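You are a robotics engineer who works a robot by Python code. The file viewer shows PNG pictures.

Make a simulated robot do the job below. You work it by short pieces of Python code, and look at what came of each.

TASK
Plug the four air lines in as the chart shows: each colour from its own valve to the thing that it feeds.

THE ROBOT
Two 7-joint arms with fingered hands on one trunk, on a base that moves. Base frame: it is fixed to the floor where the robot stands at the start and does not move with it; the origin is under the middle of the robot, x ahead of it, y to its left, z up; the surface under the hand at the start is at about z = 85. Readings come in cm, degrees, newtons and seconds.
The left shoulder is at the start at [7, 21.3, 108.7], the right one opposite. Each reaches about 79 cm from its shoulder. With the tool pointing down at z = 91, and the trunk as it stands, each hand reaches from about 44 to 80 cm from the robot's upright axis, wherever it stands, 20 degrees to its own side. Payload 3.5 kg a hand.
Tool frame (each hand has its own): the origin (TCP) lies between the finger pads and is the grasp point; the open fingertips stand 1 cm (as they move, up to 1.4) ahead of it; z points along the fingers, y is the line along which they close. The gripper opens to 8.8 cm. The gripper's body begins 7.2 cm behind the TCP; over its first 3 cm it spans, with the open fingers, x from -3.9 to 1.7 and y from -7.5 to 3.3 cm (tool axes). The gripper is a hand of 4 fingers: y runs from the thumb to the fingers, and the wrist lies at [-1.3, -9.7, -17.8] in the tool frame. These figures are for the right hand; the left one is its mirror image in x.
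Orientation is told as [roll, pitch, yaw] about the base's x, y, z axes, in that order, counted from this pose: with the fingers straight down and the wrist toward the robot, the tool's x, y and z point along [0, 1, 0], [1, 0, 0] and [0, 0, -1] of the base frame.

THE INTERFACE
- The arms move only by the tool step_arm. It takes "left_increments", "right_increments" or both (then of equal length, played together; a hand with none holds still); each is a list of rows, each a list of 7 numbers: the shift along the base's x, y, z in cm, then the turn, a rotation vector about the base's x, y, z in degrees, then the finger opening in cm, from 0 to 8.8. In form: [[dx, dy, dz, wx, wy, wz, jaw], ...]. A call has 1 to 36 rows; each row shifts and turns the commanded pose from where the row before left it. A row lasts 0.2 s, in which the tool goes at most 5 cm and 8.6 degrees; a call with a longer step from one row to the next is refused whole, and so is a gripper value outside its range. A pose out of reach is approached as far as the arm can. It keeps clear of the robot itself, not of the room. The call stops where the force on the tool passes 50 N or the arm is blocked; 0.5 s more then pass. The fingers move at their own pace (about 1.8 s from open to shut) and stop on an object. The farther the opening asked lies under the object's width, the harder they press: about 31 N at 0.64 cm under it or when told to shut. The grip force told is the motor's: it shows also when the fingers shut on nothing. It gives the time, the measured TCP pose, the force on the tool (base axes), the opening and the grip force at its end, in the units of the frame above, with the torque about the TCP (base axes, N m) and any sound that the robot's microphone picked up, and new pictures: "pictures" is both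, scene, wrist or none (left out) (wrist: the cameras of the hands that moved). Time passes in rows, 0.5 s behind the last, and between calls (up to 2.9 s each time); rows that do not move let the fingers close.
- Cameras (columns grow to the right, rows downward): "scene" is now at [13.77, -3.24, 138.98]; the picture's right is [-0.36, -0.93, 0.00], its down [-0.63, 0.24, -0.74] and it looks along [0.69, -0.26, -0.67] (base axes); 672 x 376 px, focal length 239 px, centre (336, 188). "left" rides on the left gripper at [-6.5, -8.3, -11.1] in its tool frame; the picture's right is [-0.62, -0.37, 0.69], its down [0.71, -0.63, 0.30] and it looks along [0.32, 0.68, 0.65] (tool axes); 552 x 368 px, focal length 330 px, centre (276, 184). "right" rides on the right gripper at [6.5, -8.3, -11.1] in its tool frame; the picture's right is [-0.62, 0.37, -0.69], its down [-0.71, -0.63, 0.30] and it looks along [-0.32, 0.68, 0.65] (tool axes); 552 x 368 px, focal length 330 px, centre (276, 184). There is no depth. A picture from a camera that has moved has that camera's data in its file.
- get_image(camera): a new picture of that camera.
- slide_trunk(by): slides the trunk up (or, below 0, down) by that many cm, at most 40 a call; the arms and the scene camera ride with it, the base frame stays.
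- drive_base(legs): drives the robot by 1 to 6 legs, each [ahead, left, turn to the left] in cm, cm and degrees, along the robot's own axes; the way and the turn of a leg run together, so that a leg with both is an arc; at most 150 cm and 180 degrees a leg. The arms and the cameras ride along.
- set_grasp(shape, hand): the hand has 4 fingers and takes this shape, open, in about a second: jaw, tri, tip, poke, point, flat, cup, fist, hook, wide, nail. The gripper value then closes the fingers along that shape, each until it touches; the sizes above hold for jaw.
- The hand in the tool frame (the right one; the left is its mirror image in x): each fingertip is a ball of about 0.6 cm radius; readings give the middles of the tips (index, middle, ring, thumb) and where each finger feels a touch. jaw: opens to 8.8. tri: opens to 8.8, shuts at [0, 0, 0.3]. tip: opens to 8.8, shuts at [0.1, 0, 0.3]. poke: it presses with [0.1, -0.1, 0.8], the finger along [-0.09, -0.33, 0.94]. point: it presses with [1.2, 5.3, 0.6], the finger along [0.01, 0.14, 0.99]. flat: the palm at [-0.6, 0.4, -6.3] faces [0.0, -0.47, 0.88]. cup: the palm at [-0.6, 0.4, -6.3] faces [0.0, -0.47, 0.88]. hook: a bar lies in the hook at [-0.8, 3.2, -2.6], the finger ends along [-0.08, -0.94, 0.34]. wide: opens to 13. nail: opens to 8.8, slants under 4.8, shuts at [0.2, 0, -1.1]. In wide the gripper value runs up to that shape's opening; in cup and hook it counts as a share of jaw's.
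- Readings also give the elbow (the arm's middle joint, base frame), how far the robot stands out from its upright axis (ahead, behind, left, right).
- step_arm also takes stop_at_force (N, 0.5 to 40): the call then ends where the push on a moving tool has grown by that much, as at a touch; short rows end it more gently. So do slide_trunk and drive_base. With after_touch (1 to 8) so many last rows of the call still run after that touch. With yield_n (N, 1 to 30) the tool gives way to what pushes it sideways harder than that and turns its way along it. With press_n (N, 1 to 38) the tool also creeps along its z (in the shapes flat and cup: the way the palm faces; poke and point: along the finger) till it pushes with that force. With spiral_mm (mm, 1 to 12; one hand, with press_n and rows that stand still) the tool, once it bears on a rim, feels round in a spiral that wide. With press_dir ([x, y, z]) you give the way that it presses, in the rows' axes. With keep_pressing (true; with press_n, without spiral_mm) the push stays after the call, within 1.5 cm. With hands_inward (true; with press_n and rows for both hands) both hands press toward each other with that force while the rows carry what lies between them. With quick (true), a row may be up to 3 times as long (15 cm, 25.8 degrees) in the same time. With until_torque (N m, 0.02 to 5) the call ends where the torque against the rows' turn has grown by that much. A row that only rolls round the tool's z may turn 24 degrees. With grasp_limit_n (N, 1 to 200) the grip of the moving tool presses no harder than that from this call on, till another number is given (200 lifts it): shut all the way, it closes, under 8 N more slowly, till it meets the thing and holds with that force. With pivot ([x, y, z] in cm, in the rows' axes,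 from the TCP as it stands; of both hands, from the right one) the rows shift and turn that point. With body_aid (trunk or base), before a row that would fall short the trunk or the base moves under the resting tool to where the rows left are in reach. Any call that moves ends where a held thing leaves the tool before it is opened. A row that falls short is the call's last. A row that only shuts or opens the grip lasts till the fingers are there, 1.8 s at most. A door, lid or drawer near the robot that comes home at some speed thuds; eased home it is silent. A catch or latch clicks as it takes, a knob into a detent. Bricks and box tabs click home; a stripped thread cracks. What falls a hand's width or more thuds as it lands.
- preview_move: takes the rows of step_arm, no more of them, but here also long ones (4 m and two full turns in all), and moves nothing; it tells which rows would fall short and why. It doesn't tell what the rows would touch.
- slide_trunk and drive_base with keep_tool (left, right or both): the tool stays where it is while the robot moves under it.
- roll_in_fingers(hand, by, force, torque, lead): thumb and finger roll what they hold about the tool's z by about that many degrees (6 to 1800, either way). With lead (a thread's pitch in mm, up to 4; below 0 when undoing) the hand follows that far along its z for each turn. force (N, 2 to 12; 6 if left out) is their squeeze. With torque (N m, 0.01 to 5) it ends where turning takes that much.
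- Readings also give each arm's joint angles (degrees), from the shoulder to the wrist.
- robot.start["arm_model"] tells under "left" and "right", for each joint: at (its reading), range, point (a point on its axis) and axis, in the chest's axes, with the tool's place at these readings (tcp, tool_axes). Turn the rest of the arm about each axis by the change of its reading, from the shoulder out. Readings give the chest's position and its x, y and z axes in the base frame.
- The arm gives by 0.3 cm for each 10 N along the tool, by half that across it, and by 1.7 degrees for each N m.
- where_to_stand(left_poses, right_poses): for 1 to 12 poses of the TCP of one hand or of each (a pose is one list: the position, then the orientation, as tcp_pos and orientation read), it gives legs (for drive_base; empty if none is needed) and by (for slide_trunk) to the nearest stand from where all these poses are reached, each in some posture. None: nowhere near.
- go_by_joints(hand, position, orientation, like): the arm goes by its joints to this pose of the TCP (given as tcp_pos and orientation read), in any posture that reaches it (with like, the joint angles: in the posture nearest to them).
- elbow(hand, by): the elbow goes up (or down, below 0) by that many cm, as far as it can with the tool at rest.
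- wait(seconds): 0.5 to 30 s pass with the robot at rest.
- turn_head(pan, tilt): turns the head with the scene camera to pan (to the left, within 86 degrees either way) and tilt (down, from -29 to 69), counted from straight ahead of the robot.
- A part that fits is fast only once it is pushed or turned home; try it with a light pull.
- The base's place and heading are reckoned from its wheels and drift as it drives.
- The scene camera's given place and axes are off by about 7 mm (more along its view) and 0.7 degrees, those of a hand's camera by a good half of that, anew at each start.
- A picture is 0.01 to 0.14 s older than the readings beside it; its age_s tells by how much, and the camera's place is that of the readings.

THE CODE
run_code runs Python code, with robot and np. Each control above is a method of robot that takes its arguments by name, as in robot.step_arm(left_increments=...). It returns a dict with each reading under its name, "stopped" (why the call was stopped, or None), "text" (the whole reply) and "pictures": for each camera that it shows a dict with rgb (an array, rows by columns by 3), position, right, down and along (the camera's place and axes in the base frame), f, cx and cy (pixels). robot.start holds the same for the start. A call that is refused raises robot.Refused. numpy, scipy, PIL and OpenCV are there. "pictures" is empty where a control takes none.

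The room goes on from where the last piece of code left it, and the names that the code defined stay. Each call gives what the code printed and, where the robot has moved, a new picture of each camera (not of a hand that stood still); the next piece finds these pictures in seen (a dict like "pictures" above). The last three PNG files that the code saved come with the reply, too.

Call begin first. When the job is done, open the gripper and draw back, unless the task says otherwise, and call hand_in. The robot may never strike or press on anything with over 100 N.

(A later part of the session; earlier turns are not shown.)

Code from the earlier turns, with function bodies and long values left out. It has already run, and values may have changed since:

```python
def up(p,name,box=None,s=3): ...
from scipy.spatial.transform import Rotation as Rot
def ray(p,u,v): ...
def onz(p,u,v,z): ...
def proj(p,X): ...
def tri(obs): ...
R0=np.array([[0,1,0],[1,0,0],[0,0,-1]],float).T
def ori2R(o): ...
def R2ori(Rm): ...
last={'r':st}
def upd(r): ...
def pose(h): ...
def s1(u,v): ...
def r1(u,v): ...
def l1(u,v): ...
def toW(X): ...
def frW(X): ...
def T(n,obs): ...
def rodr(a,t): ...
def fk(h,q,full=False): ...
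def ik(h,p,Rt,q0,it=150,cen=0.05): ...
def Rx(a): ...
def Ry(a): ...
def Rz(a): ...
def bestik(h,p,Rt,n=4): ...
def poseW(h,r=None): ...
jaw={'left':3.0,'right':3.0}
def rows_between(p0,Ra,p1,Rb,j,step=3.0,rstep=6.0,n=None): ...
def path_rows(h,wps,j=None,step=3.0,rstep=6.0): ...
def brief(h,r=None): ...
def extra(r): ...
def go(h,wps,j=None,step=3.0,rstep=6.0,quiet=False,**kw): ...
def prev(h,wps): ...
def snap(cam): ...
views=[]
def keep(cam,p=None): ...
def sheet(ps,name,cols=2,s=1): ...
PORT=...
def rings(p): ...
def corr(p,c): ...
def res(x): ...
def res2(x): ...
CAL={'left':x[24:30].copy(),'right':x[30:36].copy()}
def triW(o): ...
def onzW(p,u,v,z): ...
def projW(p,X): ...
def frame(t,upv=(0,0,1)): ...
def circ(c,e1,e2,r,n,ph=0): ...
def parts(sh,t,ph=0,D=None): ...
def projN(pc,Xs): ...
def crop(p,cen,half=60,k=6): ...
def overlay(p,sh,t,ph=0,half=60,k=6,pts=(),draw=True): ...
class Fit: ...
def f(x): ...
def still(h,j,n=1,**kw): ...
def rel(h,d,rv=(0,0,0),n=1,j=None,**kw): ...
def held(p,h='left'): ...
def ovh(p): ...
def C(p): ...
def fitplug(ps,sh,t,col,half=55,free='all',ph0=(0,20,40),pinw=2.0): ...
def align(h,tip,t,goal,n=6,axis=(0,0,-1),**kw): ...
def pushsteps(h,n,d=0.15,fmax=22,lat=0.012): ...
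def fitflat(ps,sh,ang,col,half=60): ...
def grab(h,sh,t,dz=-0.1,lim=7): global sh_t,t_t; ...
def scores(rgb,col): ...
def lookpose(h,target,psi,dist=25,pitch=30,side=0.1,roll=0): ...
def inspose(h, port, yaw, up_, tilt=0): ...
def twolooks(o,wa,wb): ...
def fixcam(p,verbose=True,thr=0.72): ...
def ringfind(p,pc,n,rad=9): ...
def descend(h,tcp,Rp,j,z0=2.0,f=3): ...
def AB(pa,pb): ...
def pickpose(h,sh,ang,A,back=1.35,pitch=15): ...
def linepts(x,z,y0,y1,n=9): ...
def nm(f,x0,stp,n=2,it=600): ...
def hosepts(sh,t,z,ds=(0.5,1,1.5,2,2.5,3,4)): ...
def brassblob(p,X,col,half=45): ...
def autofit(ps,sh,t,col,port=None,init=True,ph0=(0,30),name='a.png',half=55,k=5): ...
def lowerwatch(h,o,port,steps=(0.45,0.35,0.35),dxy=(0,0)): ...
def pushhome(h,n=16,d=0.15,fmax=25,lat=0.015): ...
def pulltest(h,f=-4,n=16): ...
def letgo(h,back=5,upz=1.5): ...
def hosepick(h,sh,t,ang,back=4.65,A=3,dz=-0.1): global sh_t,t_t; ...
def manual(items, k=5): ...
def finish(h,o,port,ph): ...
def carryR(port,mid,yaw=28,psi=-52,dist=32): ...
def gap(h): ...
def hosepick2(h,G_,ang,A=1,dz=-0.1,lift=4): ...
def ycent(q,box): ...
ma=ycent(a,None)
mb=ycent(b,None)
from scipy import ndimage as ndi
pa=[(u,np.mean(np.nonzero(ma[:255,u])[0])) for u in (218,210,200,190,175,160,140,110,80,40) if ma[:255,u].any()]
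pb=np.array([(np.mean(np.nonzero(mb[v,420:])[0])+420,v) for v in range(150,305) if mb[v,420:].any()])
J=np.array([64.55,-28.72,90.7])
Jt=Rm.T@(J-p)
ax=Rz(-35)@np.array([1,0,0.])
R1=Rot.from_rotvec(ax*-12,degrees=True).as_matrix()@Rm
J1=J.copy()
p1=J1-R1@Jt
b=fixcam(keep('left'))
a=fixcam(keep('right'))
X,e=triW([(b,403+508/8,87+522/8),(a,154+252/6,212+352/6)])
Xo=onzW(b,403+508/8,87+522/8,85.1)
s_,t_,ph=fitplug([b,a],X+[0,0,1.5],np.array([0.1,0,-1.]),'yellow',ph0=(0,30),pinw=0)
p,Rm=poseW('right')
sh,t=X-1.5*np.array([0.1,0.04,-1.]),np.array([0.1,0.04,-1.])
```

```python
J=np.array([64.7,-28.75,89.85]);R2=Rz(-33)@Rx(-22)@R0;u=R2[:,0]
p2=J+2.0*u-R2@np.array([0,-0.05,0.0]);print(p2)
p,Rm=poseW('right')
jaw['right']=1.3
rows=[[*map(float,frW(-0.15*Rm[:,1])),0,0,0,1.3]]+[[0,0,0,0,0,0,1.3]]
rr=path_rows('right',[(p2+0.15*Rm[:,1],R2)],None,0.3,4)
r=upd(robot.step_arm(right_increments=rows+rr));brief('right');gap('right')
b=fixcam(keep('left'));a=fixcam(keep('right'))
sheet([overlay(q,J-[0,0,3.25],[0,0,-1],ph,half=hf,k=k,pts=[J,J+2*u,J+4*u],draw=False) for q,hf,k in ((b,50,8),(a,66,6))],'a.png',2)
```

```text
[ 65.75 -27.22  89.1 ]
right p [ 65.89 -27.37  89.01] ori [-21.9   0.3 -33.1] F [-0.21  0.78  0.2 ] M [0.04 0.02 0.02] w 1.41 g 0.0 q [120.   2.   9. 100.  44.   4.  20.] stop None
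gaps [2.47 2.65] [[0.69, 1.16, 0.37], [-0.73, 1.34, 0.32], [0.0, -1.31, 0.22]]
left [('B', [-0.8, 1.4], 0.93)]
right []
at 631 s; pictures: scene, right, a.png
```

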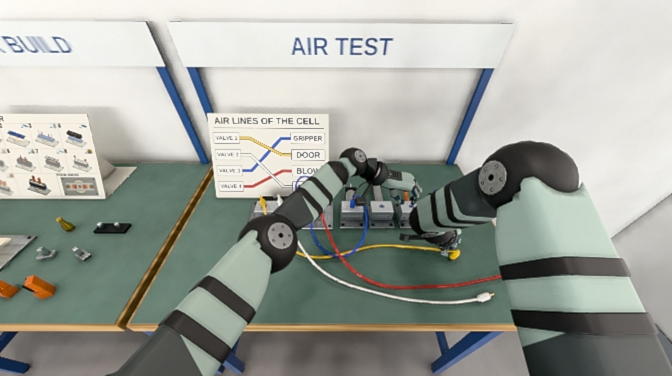

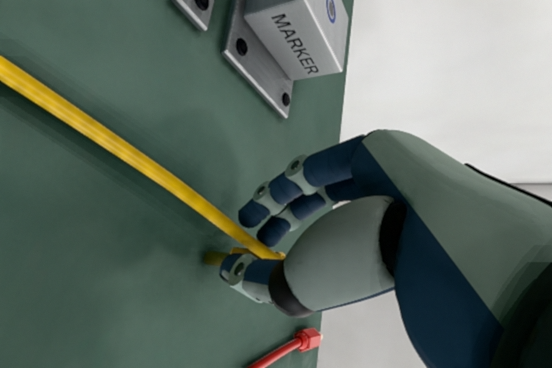

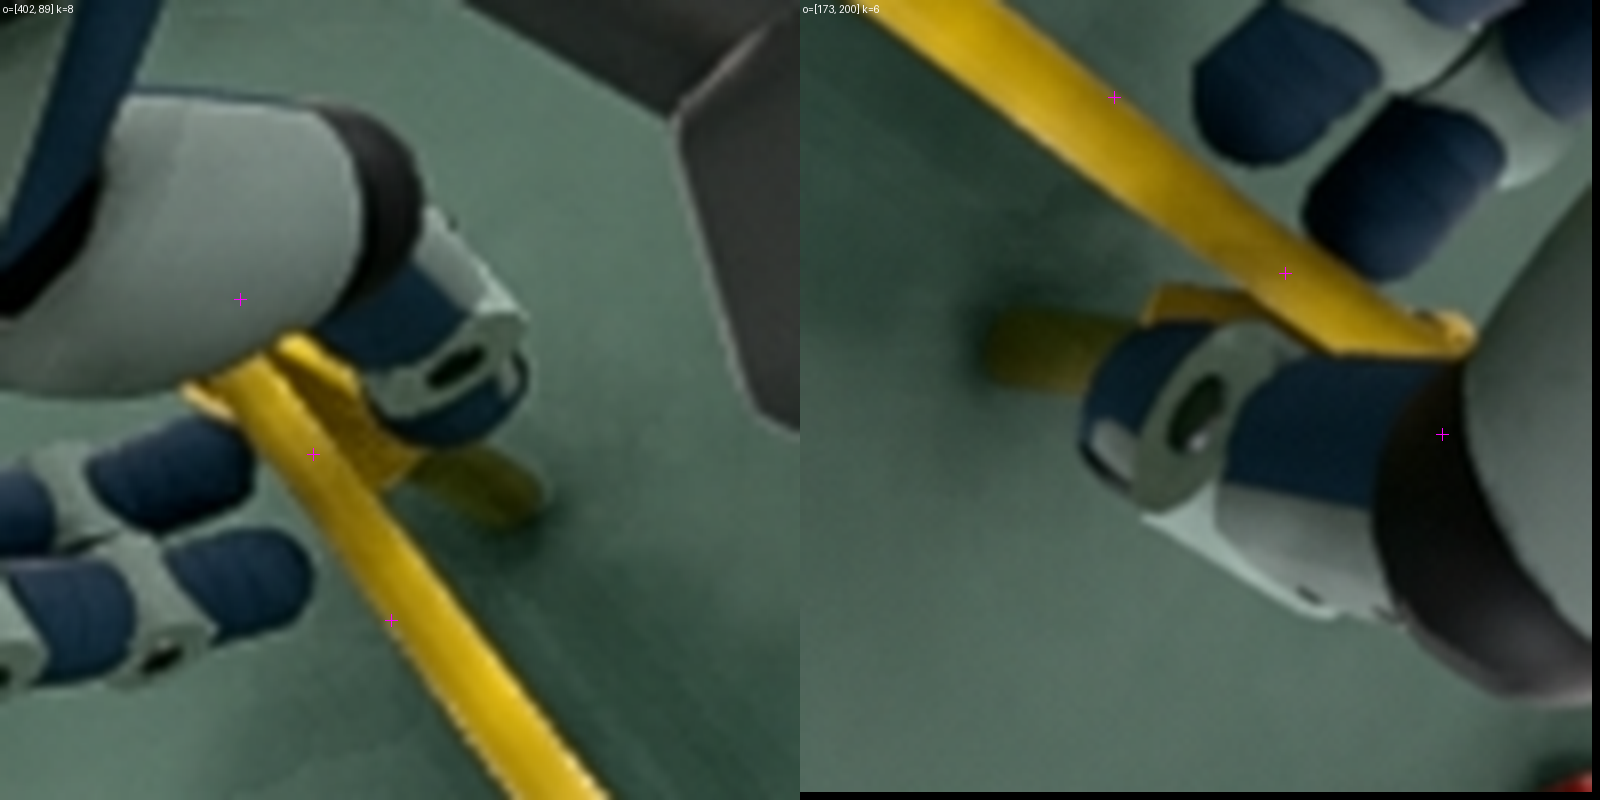

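```python
p,Rm=poseW('right')
def hoseline(items,k):
    # items: (pic, origin, k, pxA, pxB) two points on the hose centre line in each view
    ns=[];ds=[]
    for q,o,kk,A,B in items:
        o1,d1=ray(C(q),*(np.array(o)+np.array(A)/kk));_,d2=ray(C(q),*(np.array(o)+np.array(B)/kk))
        n=np.cross(d1,d2);n/=np.linalg.norm(n);n=toW(n);ns.append(n);ds.append(n@toW(o1))
    print('plane angle',np.degrees(np.arccos(abs(ns[0]@ns[1]))))
    return np.array(ns),np.array(ds)
ns,ds=hoseline([(b,(402,89),8,(250,385),(440,640)),(a,(173,200),6,(1340-800,310),(1000-800,65))],0)
for x in (-1.5,-0.7,0,0.7,2,3):
    X=np.linalg.solve(np.vstack([ns,Rm[:,0]]),np.r_[ds,Rm[:,0]@p+x]);print(x,Rm.T@(X-p),X)
print(triW([(b,402+515/8,89+510/8),(a,173+205/6,200+348/6)]))
# finger tips projected, to see the calibration
ft=np.array(last['r']['right_fingertips'])[[0,1,3]]
sheet([overlay(q,J-[0,0,3.25],[0,0,-1],ph,half=hf,k=k,pts=[p+Rm@f for f in ft],draw=False) for q,hf,k in ((b,50,8),(a,66,6))],'a.png',2)
```

```text
plane angle 9.757661552258542
-1.5 [-1.5   0.26  0.23] [ 65.3  -28.75  89.35]
-0.7 [-0.7   0.12  0.24] [ 65.58 -28.06  89.05]
0 [ 0.   -0.01  0.25] [ 65.83 -27.45  88.78]
0.7 [ 0.7  -0.13  0.26] [ 66.08 -26.84  88.51]
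2 [ 2.   -0.36  0.28] [ 66.54 -25.7   88.  ]
3 [ 3.   -0.54  0.3 ] [ 66.89 -24.83  87.62]
(array([ 64.93, -29.27,  84.8 ]), [[0.4, 0.4], [0.8, 0.3]])
at 631 s; pictures: a.png
```

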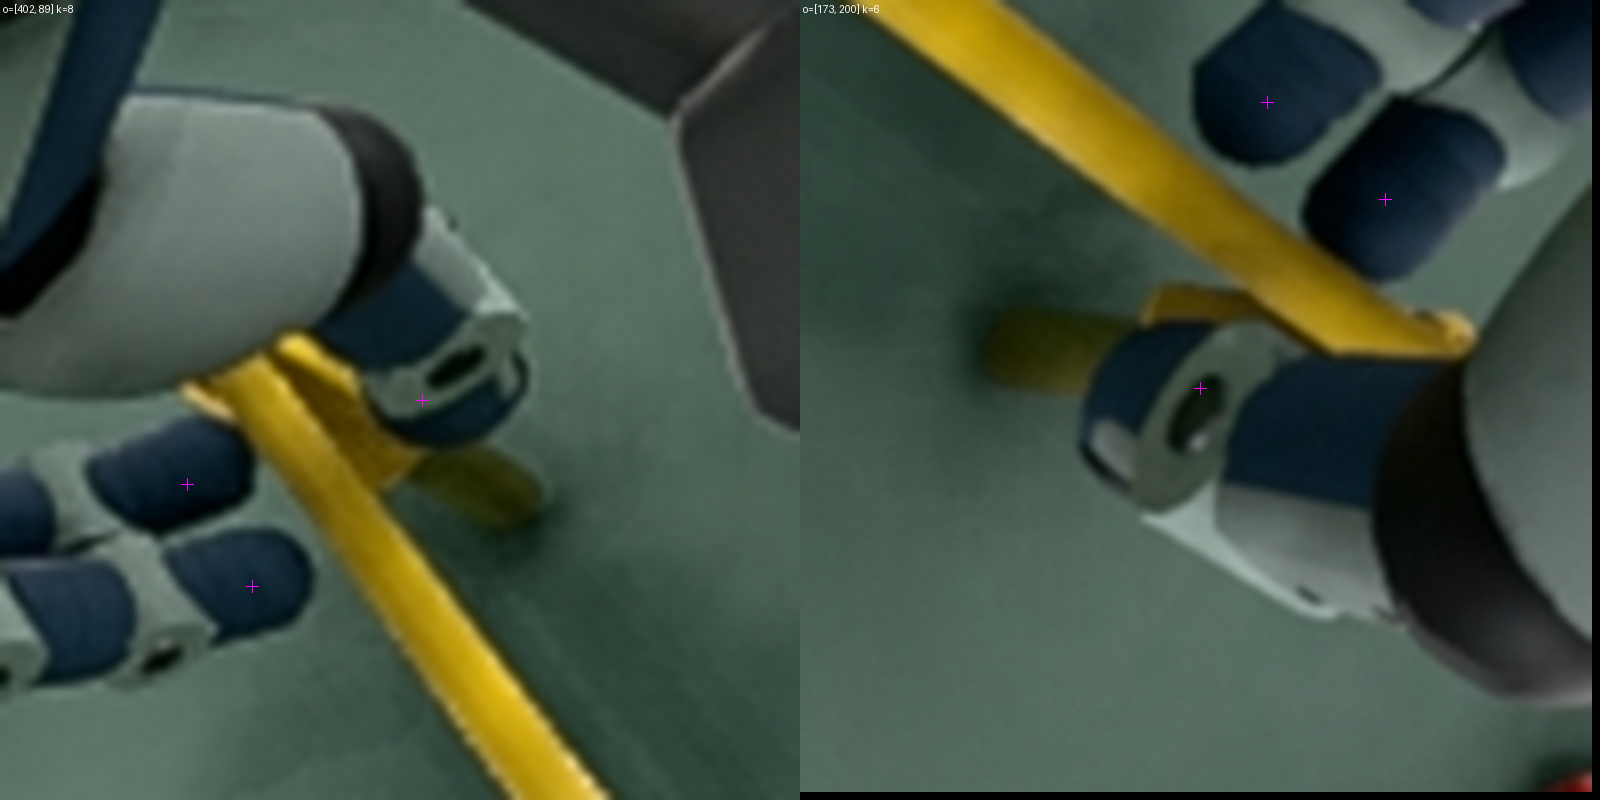

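```python
p,Rm=poseW('right')
rel('right',0.18*Rm[:,2],[0,0,5],n=2)
for i in range(4):
    r=still('right',0,4,grasp_limit_n=8);gap('right')
    if r['right_grip_force']>7.3: break
a0=keep('right')
p,Rm=poseW('right')
go('right',[(p+[0,0,1.0],Rz(-28)@Rx(-18)@R0)],step=0.25,rstep=2);gap('right')
b=fixcam(keep('left'));a=fixcam(keep('right'))
p,Rm=poseW('right')
sheet([overlay(q,p-[0,0,1],[0,0,-1],ph,half=hf,k=k,draw=False) for q,hf,k in ((a0,66,5),(a,66,5),(b,55,6))],'a.png',3)
```

```text
right p [ 65.76 -27.37  88.83] ori [-22.2   0.2 -28.3] F [-0.02  0.32 -0.5 ] M [-0.01 -0.02  0.  ] w 1.41 g 0.1 q [121.   2.   8. 103.  42.   8.  17.] stop None
right p [ 65.78 -27.36  88.81] ori [-22.2   0.1 -28.4] F [ 0.2   0.84 -0.4 ] M [ 0.    0.   -0.02] w 0.02 g 8.1 q [121.   2.   8. 102.  42.   8.  17.] stop None
   > left_mean force: [-0.02, -0.18, -0.09]
   > right_mean force: [-0.06, -0.08, 0.14]
gaps [1.35 1.49] [[0.88, 0.41, 0.37], [-0.68, 0.55, 0.43], [0.09, -0.94, 0.43]]
right p [ 65.72 -27.27  89.96] ori [-17.9   0.1 -27.5] F [ 0.28 -0.43 -0.7 ] M [0.01 0.   0.  ] w 0.02 g 8.5 q [124.   6.   7. 106.  38.  11.  16.] stop None
gaps [1.3  1.48] [[0.88, 0.41, 0.37], [-0.82, 0.59, 0.48], [-0.01, -0.89, 0.42]]
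left [('B', [-0.8, 1.8], 0.93)]
right [('M', [-3.2, -0.8], 0.77)]
at 636 s; pictures: scene, right, a.png
```

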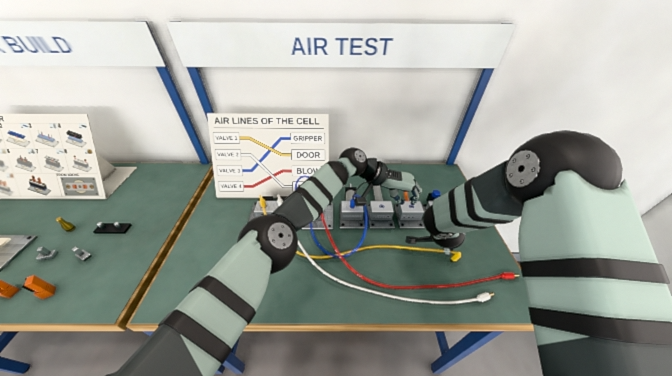

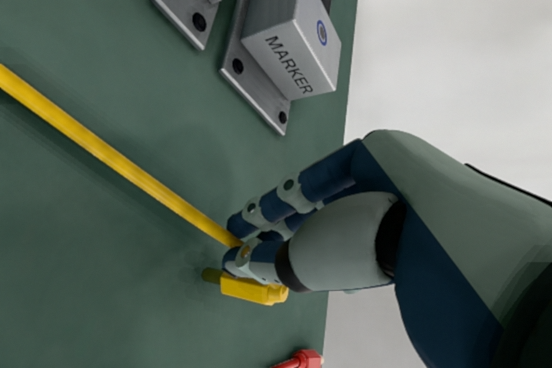

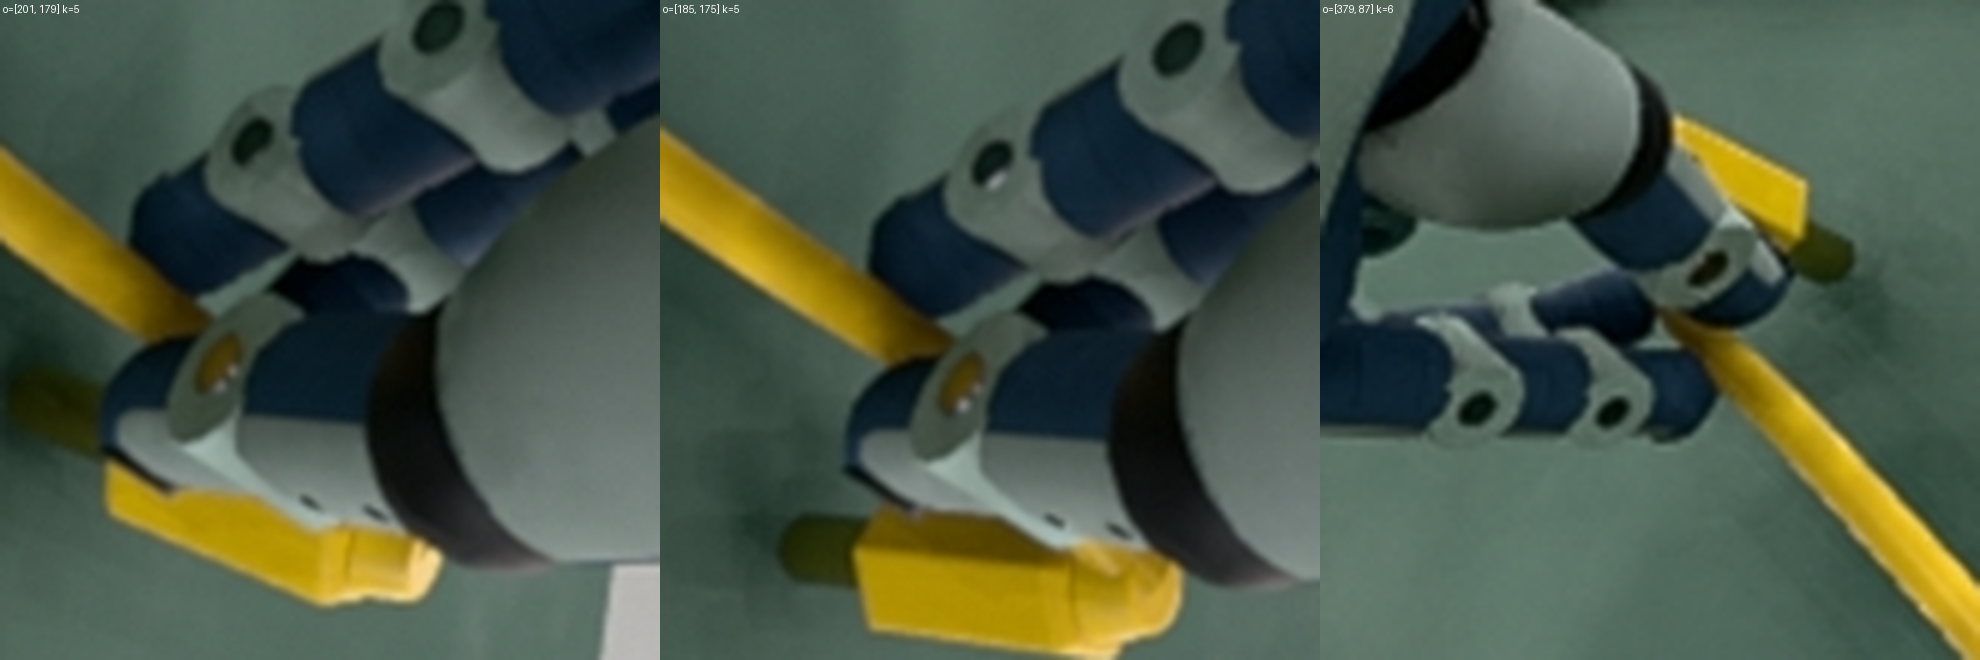

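```python
w1=lookpose('left',PORT['D']+[0,0,2.5],-40,32,pitch=22,roll=10,side=0.05);print(w1[0])
wp=[(np.array([76,-5,108.5]),Rz(-75)@Ry(-22)@R0),(w1[0]+[0,0,2],w1[1]),w1]
prev('left',wp)
go('left',wp,step=2)
go('right',[(np.array([66.3,-26,92.5]),Rz(-22)@Rx(0)@R0),(np.array([67,-24,94.5]),Rz(-18)@Rx(25)@R0)],step=0.7,rstep=3);gap('right')
b=fixcam(keep('left'));a=keep('right')
```

```text
[ 76.13   3.52 105.18]
every row is in reach
left fingertips at the last pose, as now bent (base frame): [[71.5, -26.6, 105.3], [72.8, -26.0, 105.5], [72.0, -22.4, 109.6], [71.2, -24.0, 104.4]]
left p [ 75.89   3.42 105.19] ori [  8.9 -22.  -46.1] F [ 0.14  0.71 -0.9 ] M [-0.01 -0.    0.01] w 1.4 g 0.0 q [127.  11.  36.  94.   1.  12. -49.] stop None
right p [ 66.94 -23.93  94.68] ori [ 24.9   0.  -18.3] F [ 0.26 -0.65 -0.8 ] M [ 0.04 -0.01 -0.02] w 0.02 g 8.7 q [138.  40.  -0. 114.  -3.  15. -11.] stop None
gaps [1.3  1.48] [[0.88, 0.41, 0.37], [-0.82, 0.59, 0.48], [-0.01, -0.89, 0.42]]
left [('D', [-0.4, -0.4], 0.8), ('B', [-0.4, -0.4], 0.92)]
at 648 s; pictures: scene, right, left
```

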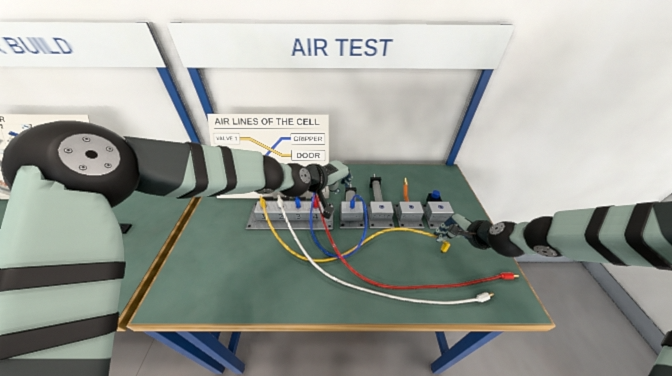

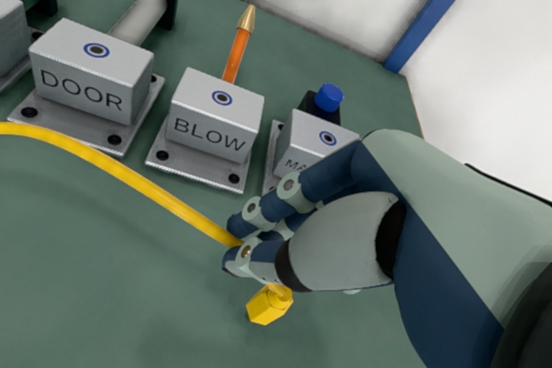

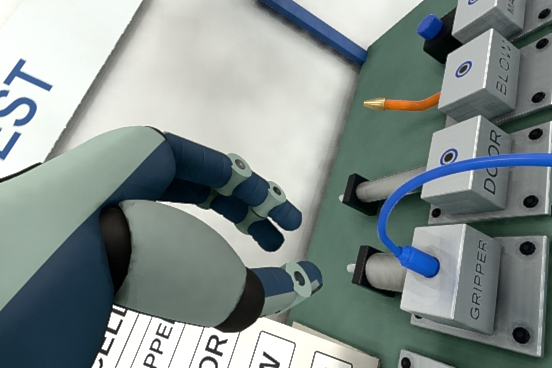

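```python
Ri=Rz(-28)@Ry(-6)@Rx(87)@R0
tgt=PORT['D']+[0,-0.45,9.6]
wp=[(np.array([69,-19,98.5]),Rz(-20)@Rx(55)@R0),(tgt+[-6,-2,1.0],Ri),(tgt,Ri)]
prev('right',wp)
for w in wp:
    go('right',[w],step=1.2,rstep=3.5);gap('right')
    f=np.array(last['r']['right_fingertips'])
    if f[0,1]-f[3,1]<1.15: break
upd(robot.wait(seconds=1.5))
b1=fixcam(keep('left'));a1=fixcam(keep('right'))
sheet([overlay(q,PORT['D']+[0,0,4.2],[0,0,-1],0,half=hf,k=k,draw=False,pts=[PORT['D']]) for q,hf,k in ((b1,66,6),(a1,99,4))],'a.png',2)
```

```text
every row is in reach
right fingertips at the last pose, as now bent (base frame): [[72.4, -41.2, 100.5], [72.7, -41.5, 98.8], [67.4, -44.7, 97.7], [71.6, -40.3, 99.4]]
right p [ 68.89 -19.17  98.25] ori [ 55.1   0.  -19.8] F [-0.59 -0.67 -1.4 ] M [-0.03 -0.   -0.01] w 0.02 g 8.3 q [130.  55.   8. 111. -22.  10. -12.] stop None
gaps [1.3  1.48] [[0.88, 0.41, 0.37], [-0.82, 0.59, 0.48], [-0.01, -0.89, 0.42]]
right p [ 76.14 -13.11 100.82] ori [ 86.9  -6.1 -27.9] F [-0.7  -0.39 -0.4 ] M [-0.    0.01  0.  ] w 0.02 g 8.3 q [ 93.  45.  32.  91. -58.  21.  -7.] stop None
gaps [1.3  1.48] [[0.88, 0.41, 0.37], [-0.82, 0.59, 0.48], [-0.01, -0.89, 0.42]]
right p [ 82.28 -10.82  99.56] ori [ 86.8  -6.1 -27.9] F [-0.58  0.09 -0.2 ] M [-0.01 -0.05 -0.02] w 0.02 g 7.8 q [ 87.  35.  37.  73. -51.  20.   5.] stop None
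gaps [1.22 1.48] [[0.87, 0.33, 0.46], [-0.82, 0.59, 0.48], [-0.01, -0.89, 0.42]]
left [('B', [-0.4, -0.4], 0.91)]
right []
at 661 s; pictures: scene, right, a.png
```

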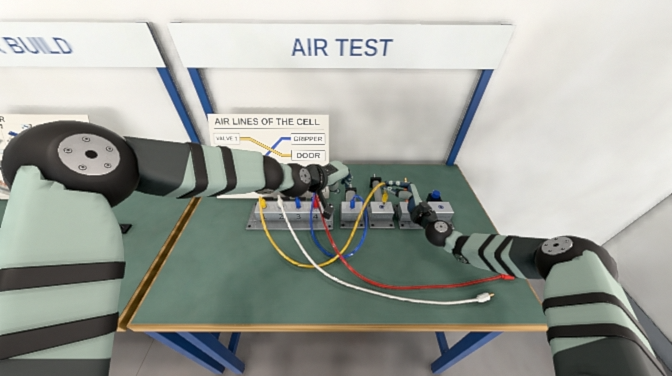

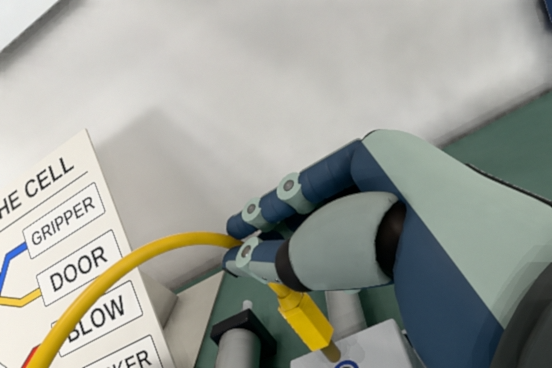

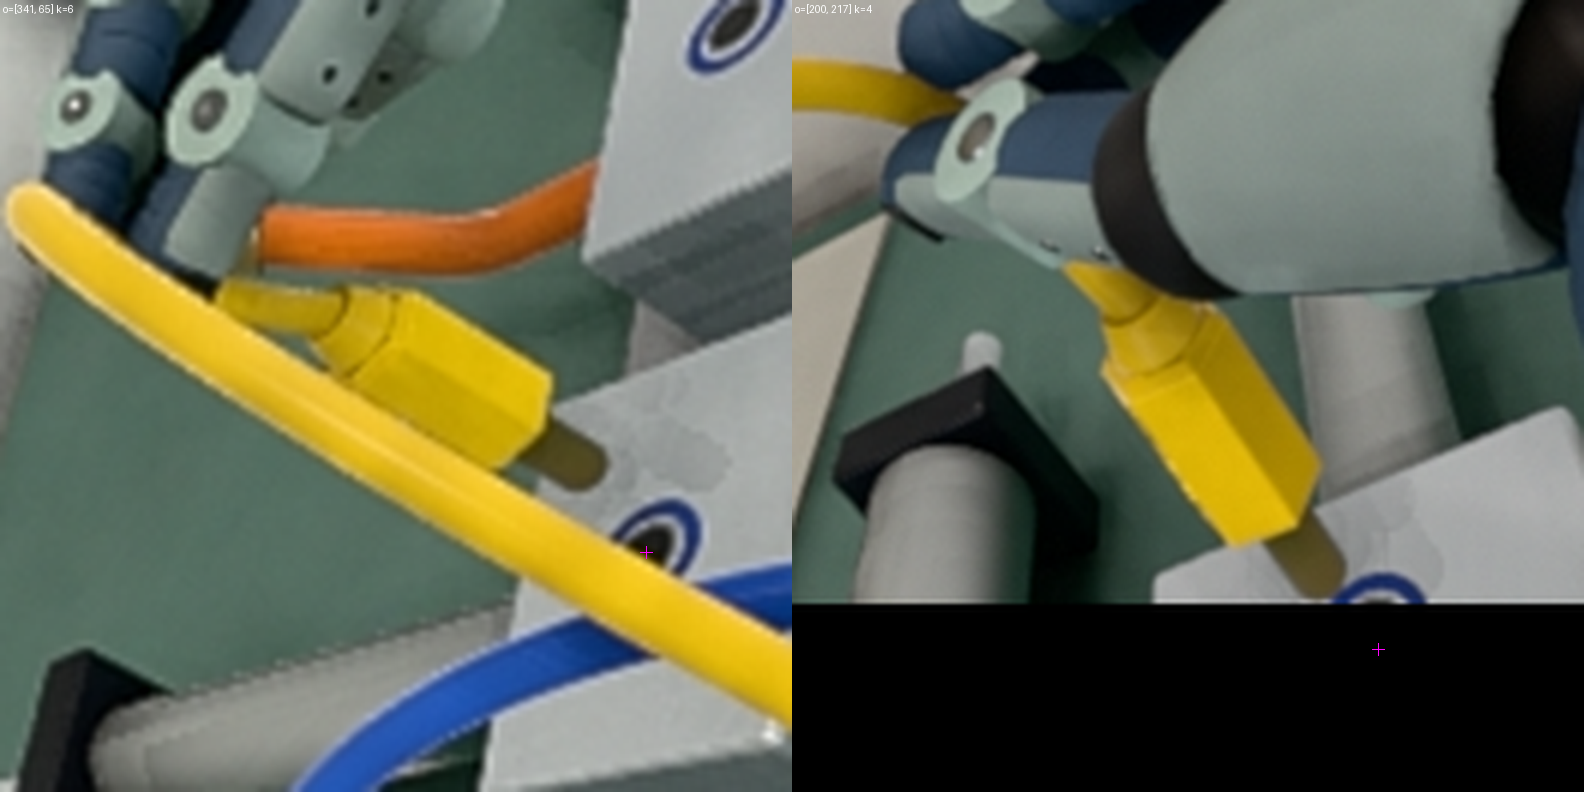

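```python
print(projN(C(a1),[PORT['D']]),CAL['right'],a1.get('fix'),a1.get('age_s'))
for i in (173,175,181): 
    v=views[i];print(i,v.get('fix'),projN(corr(v,CAL['right']),[PORT['G']]))
tp,ax,e=manual([(b1,np.array([341,65])*1.0,np.array([592,468])*5/6,np.array([350,325])*5/6),(a1,np.array([200,217])*1.0,np.array([528,578])*5/4,np.array([358,330])*5/4)])
print(tp-PORT['D'],ax,e);print(poseW('right')[0]-tp)
print(last['r']['text'])
```

```text
[[346.54 379.31]] [ 0.39  0.1  -0.31 -0.08 -0.01 -0.35] None 0.03
173 None [[351.24 381.38]]
175 [ 0.15 -0.   -0.02 -0.01  0.13 -0.06] [[324.09 340.49]]
181 None [[312.55 334.13]]
[-0.61 -0.19  1.93] [-0.05  0.02 -1.  ] [[-1.2, -0.1], [0.8, 2.0]]
[ 0.69 -0.21  7.54]
time: 659.5
left_tcp_pos: [71.49, -25.38, 105.24]
left_orientation: [8.9, -21.9, -68.2]
left_force: [0.1, 0.1, 0.0]
left_mean force: [0.12, 0.17, 0.07]
left_moment: [-0.01, -0.01, 0.0]
left_width: 1.4
left_grip_force: 0.1
left_shape: tri
left_fingertips: [[-0.68, 1.34, 0.31], [0.71, 1.29, 0.28], [2.17, -0.6, -4.69], [-0.04, -1.41, 0.25]]
left_joint angles: [127.0, 11.0, 35.8, 94.5, 1.0, 12.2, -49.3]
left_elbow: [54.24, 10.78, 134.97]
right_tcp_pos: [72.02, -41.16, 99.55]
right_orientation: [86.9, -6.0, -50.1]
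right_force: [0.2, -0.5, 0.0]
right_mean force: [-0.07, 0.01, -0.35]
right_moment: [-0.02, -0.03, -0.01]
right_width: 0.02
right_grip_force: 7.8
right_shape: tri
right_fingertips: [[0.87, 0.33, 0.46], [-0.82, 0.59, 0.48], [-2.11, -0.45, -5.53], [-0.01, -0.89, 0.42]]
right_joint angles: [87.2, 35.4, 36.9, 73.1, -51.2, 19.7, 4.8]
right_elbow: [30.64, -46.75, 116.03]
trunk travel left (down, up): [-75.6, 8.4]
robot x, y, heading: [14.91, -0.55, -22.1]
stands out: [70.6, 26.5, 32.0, 44.6]
chest position: [15.31, -0.9, 119.4]
chest axes: [[0.9271, -0.3749, -0.004], [0.3749, 0.9271, 0.0008], [0.0034, -0.0023, 1.0]]
head pan, tilt: [-0.1, 42.0]
at 661 s; pictures: none, as the robot has not moved
```

```python
ns,ds=hoseline([(b1,(341,65),6,(222,299),(338,318)),(a1,(200,217),4,(1078-792,266),(1132-792,303))],0)
u=np.cross(ns[0],ns[1]);u/=np.linalg.norm(u);u*=-np.sign(u[2]);print('segment dir',u)
p,Rm=poseW('right');Jp=tp-4.85*ax;print('J',Jp,'tool',Rm.T@(Jp-p))
ft=np.array(last['r']['right_fingertips'])[[0,1,3]];g=p+Rm@(0.25*ft[0]+0.25*ft[1]+0.5*ft[2]);print('grip',g,(Jp-g),np.linalg.norm(Jp-g))
print(triW([(b1,341+345/6,65+320/6),(a1,200+(1135-792)/4,217+305/4)]))
print(Rm)
```

```text
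plane angle 60.24040556817189
segment dir [-0.04 -0.35 -0.93]
J [ 81.78 -10.9   96.85] tool [-2.64 -0.73  0.06]
grip [ 82.24 -10.55  99.51] [-0.46 -0.36 -2.66] 2.723229805837793
(array([ 81.76, -10.91,  96.72]), [[-2.0, -0.4], [1.3, 3.3]])
[[-0.07  0.88  0.47]
 [ 0.1  -0.47  0.88]
 [ 0.99  0.1  -0.05]]
at 661 s; pictures: none, as the robot has not moved
```

```python
p,Rm=poseW('right')
rvv=np.array([5.5,-4.5,0]);Q=Rot.from_rotvec(rvv,degrees=True).as_matrix()
Jp=np.array([81.77,-10.9,96.8])
pn=PORT['D']+[0,0,0.75+4.85]-Q@(Jp-p)
rel('right',pn-p,rvv,n=6);gap('right')
upd(robot.wait(seconds=1.0))
b1=fixcam(keep('left'));a1=fixcam(keep('right'))
sheet([overlay(q,PORT['D']+[0,0,2.35],[0,0,-1],0,half=hf,k=k,draw=False,pts=[PORT['D']]) for q,hf,k in ((b1,66,6),(a1,66,6))],'a.png',2)
```

```text
right p [ 82.47 -11.02  98.66] ori [ 93.9  -7.5 -28.8] F [-0.85 -0.02 -0.9 ] M [-0.03 -0.06 -0.02] w 0.02 g 8.2 q [ 78.  32.  40.  62. -60.  19.   8.] stop None
gaps [1.22 1.37] [[0.87, 0.33, 0.46], [-0.8, 0.48, 0.49], [-0.01, -0.89, 0.42]]
left [('B', [-0.4, -0.6], 0.91)]
right []
at 665 s; pictures: scene, right, a.png
```

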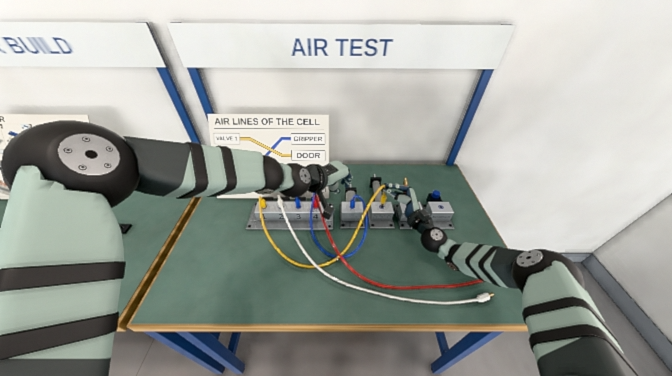

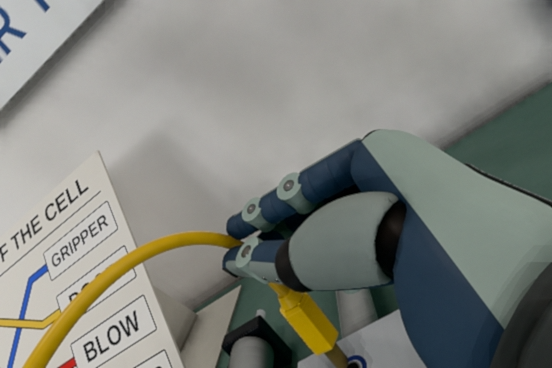

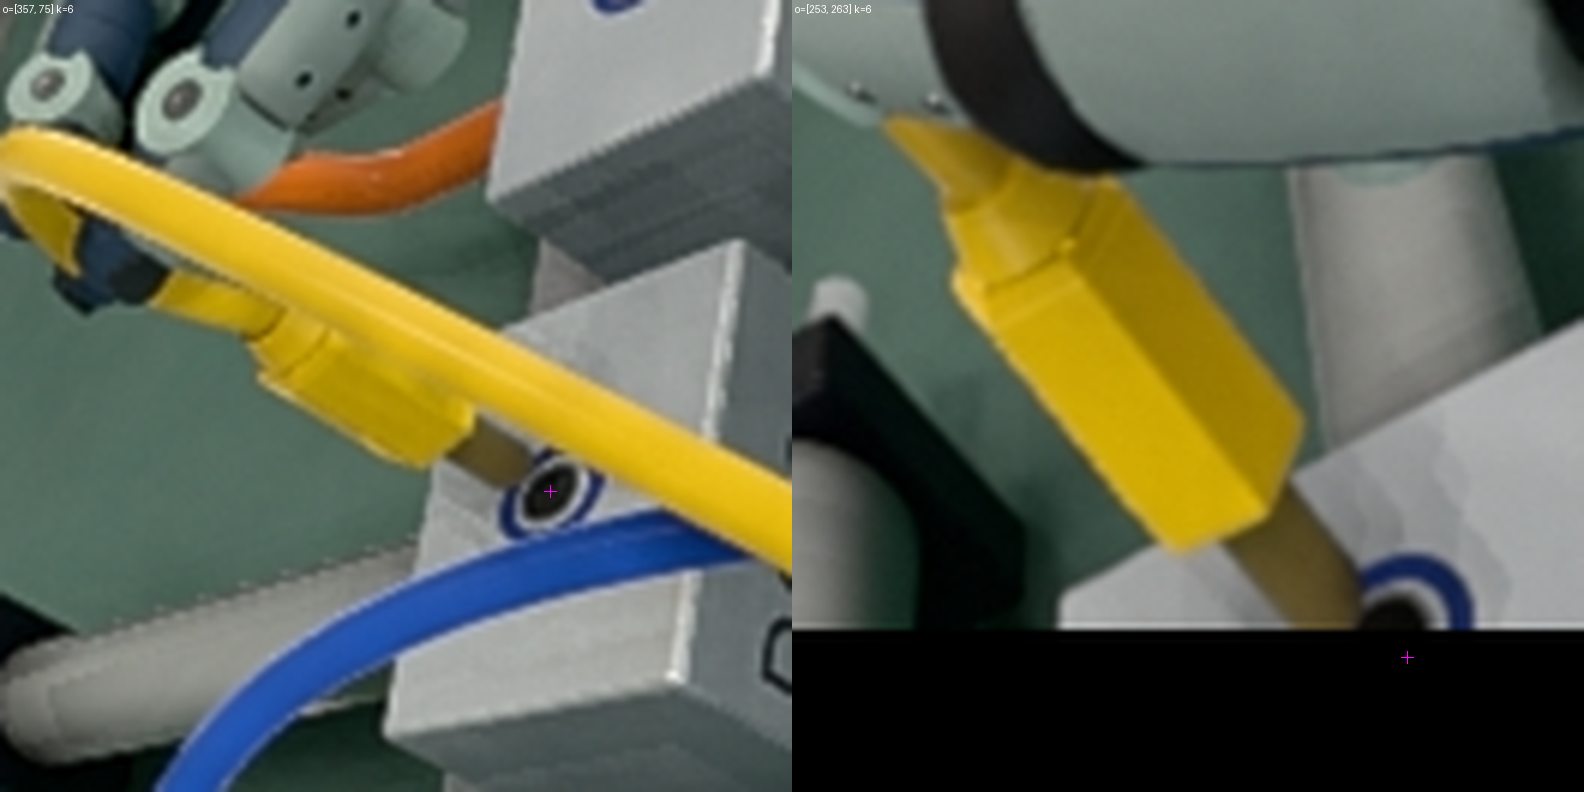

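```python
def offs(items,port):
    # items: (pic, origin, k, hole px, axis px A, axis px B); returns the shift that puts the plug's axis on the hole
    A=[];B=[];ns=[]
    for q,o,k,hp,P1,P2 in items:
        pc=C(q);pr=projN(pc,[PORT[port]])[0];dd=pr-(np.array(o)+np.array(hp)/k)
        o1,d1=ray(pc,*(np.array(o)+np.array(P1)/k+dd));_,d2=ray(pc,*(np.array(o)+np.array(P2)/k+dd))
        n=np.cross(d1,d2);n/=np.linalg.norm(n);n=toW(n);ns.append(n)
        A.append(n[:2]);B.append(n@(PORT[port]-toW(o1)))
    ax=np.cross(*ns);ax/=-np.sign(ax[2])*np.linalg.norm(ax)
    s=np.linalg.solve(np.array(A),np.array(B));print('shift',s,'axis',ax,'lateral',np.round(B,2));return s
s=offs([(b1,(357,75),6,(551,492),(268,325),(508,464)),(a1,(253,263),6,(1390-792,634),(990-792,172),(1315-792,605))],'D')
rel('right',[s[0],s[1],-0.2],n=3);gap('right')
upd(robot.wait(seconds=1.0))
b1=fixcam(keep('left'));a1=fixcam(keep('right'))
sheet([overlay(q,PORT['D']+[0,0,2.35],[0,0,-1],0,half=hf,k=k,draw=False,pts=[PORT['D']]) for q,hf,k in ((b1,66,6),(a1,66,6))],'a.png',2)
```

```text
shift [ 0.35 -0.23] axis [-0.07  0.03 -1.  ] lateral [ 0.04 -0.35]
right p [ 82.87 -11.25  98.11] ori [ 93.9  -7.5 -28.8] F [0.48 0.41 0.  ] M [-0.04 -0.03  0.01] w 0.02 g 7.5 q [ 77.  31.  41.  59. -59.  18.   9.] stop None
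gaps [1.22 1.37] [[0.87, 0.33, 0.46], [-0.8, 0.48, 0.49], [-0.01, -0.89, 0.42]]
left [('B', [-0.4, -0.6], 0.91)]
right []
at 668 s; pictures: scene, right, a.png
```

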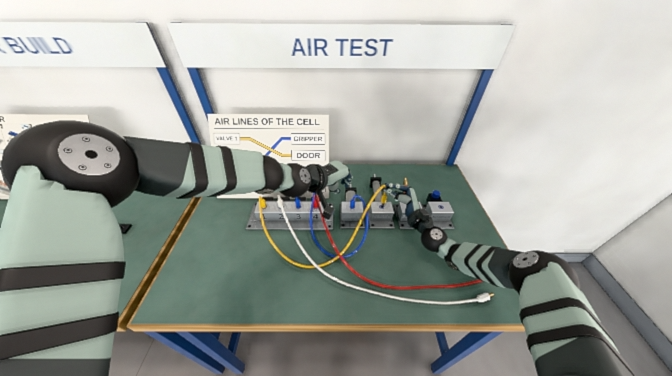

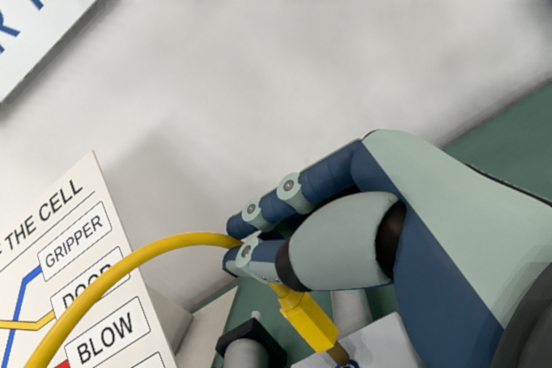

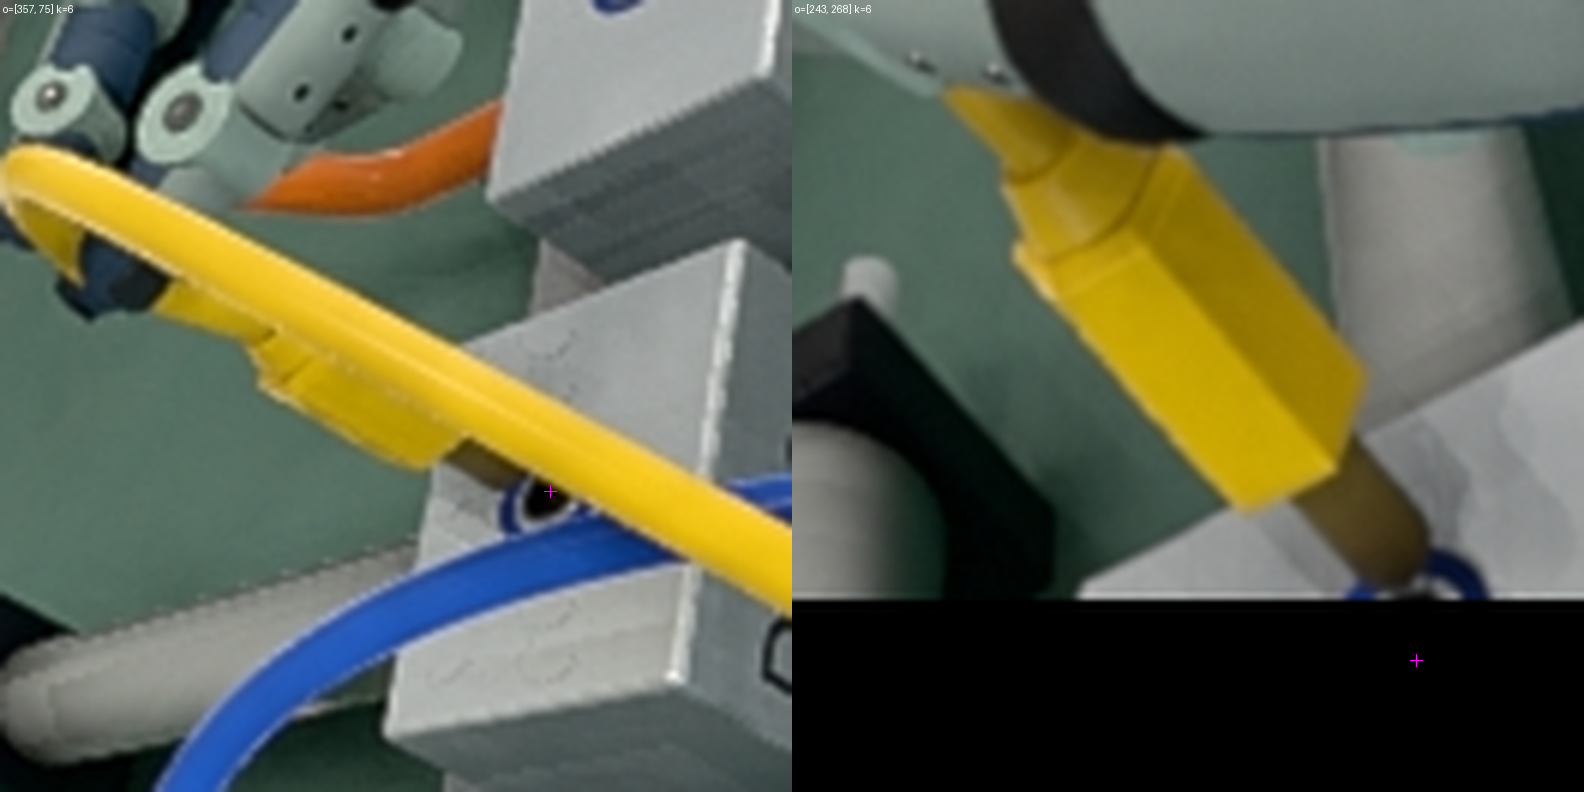

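```python
ims=[]
for i in range(5):
    upd(robot.wait(seconds=0.6));q=keep('right')
    im,o=crop(q,(335,343),25,10);ims.append(np.array(im))
print(o,poseW('right')[0])
b1=fixcam(keep('left'));a1=q
im,o=crop(b1,(440,152),25,10);ims.append(np.array(im));print(o)
sheet(ims,'a.png',3)
```

```text
[310 318] [ 82.88 -11.24  98.11]
left [('B', [-0.4, -0.6], 0.91)]
[415 127]
at 671 s; pictures: scene, a.png
```

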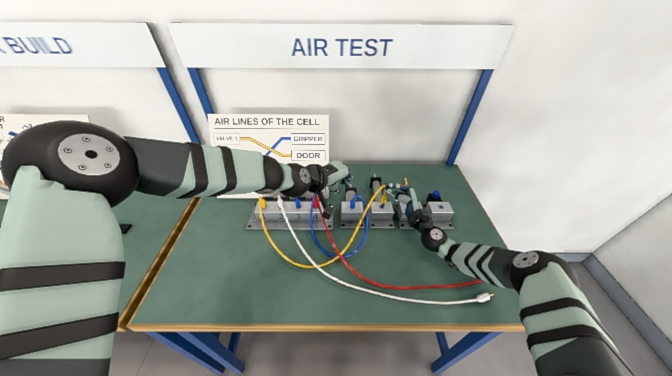

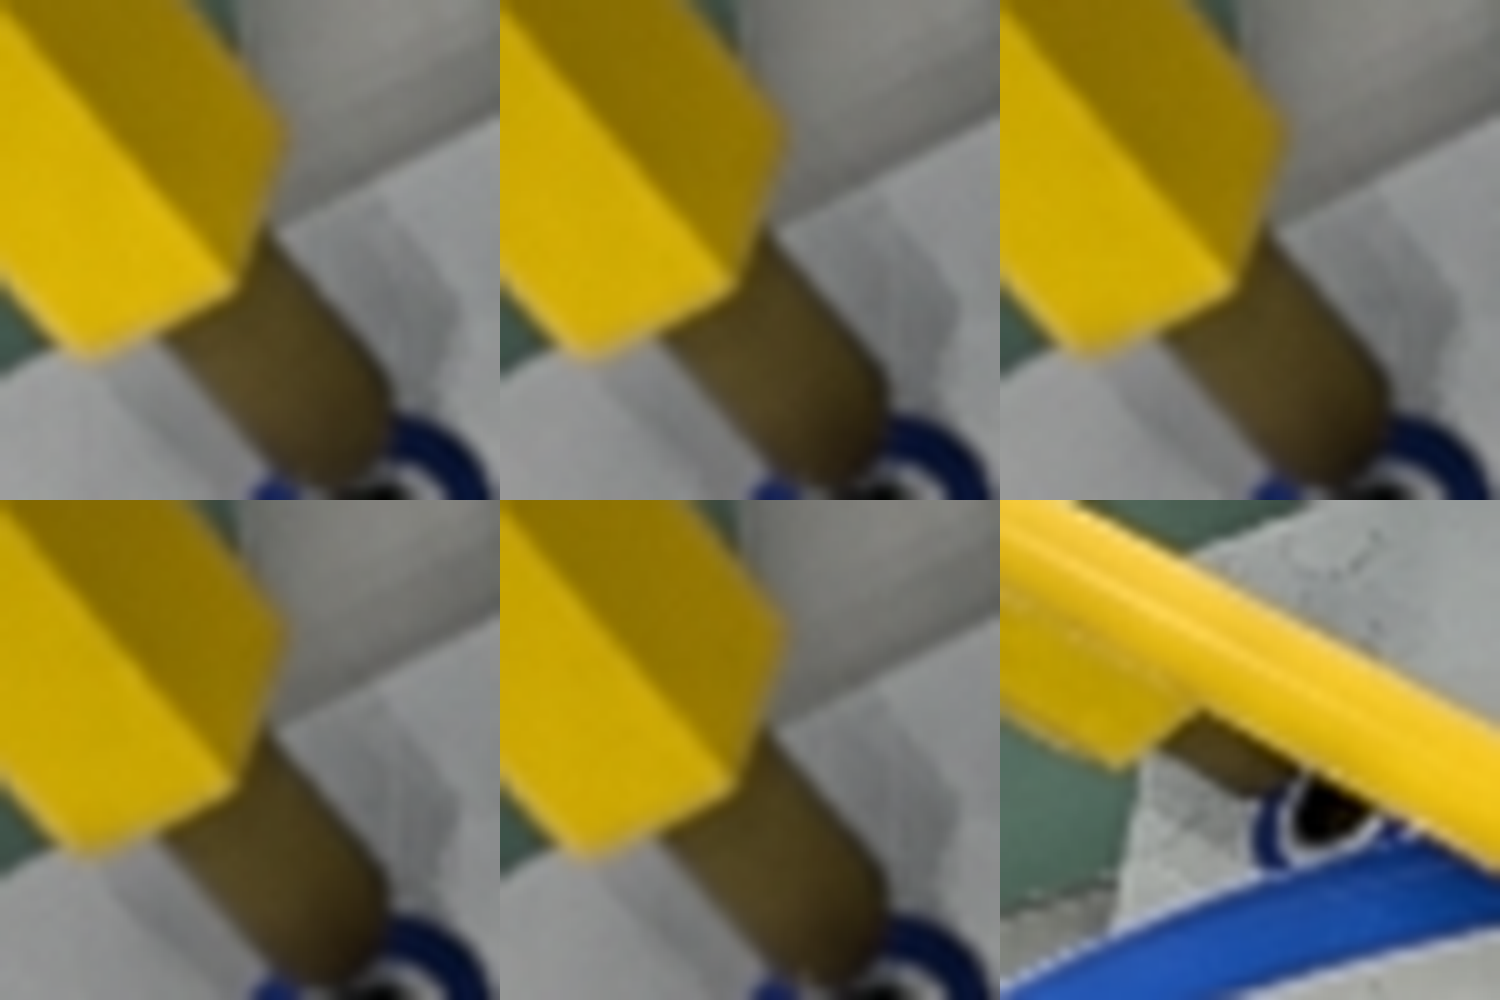

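```python
rel('right',[-0.14,0.12,0],n=2)
b1,a1=lowerwatch('right','left','D',steps=(0.3,0.3,0.3,0.3));gap('right')
```

```text
right p [ 82.58 -11.02  98.16] ori [ 93.9  -7.5 -28.8] F [-0.48 -0.41 -0.9 ] M [ 0.01 -0.03 -0.03] w 0.02 g 7.7 q [ 77.  31.  40.  60. -60.  18.   8.] stop None
[ 82.61 -11.12  97.96] [ 0.28 -0.18 -0.21] 
[ 82.64 -10.98  97.61] [-0.2   0.08  1.19] 
[ 82.59 -11.07  97.24] [-0.22 -0.01  0.63] 
[ 82.57 -11.06  97.07] [-0.24  0.19  1.44] 
left []
right []
gaps [1.22 1.34] [[0.87, 0.33, 0.46], [-0.67, 0.45, 0.43], [-0.01, -0.89, 0.42]]
at 678 s; pictures: scene, right, a.png
```

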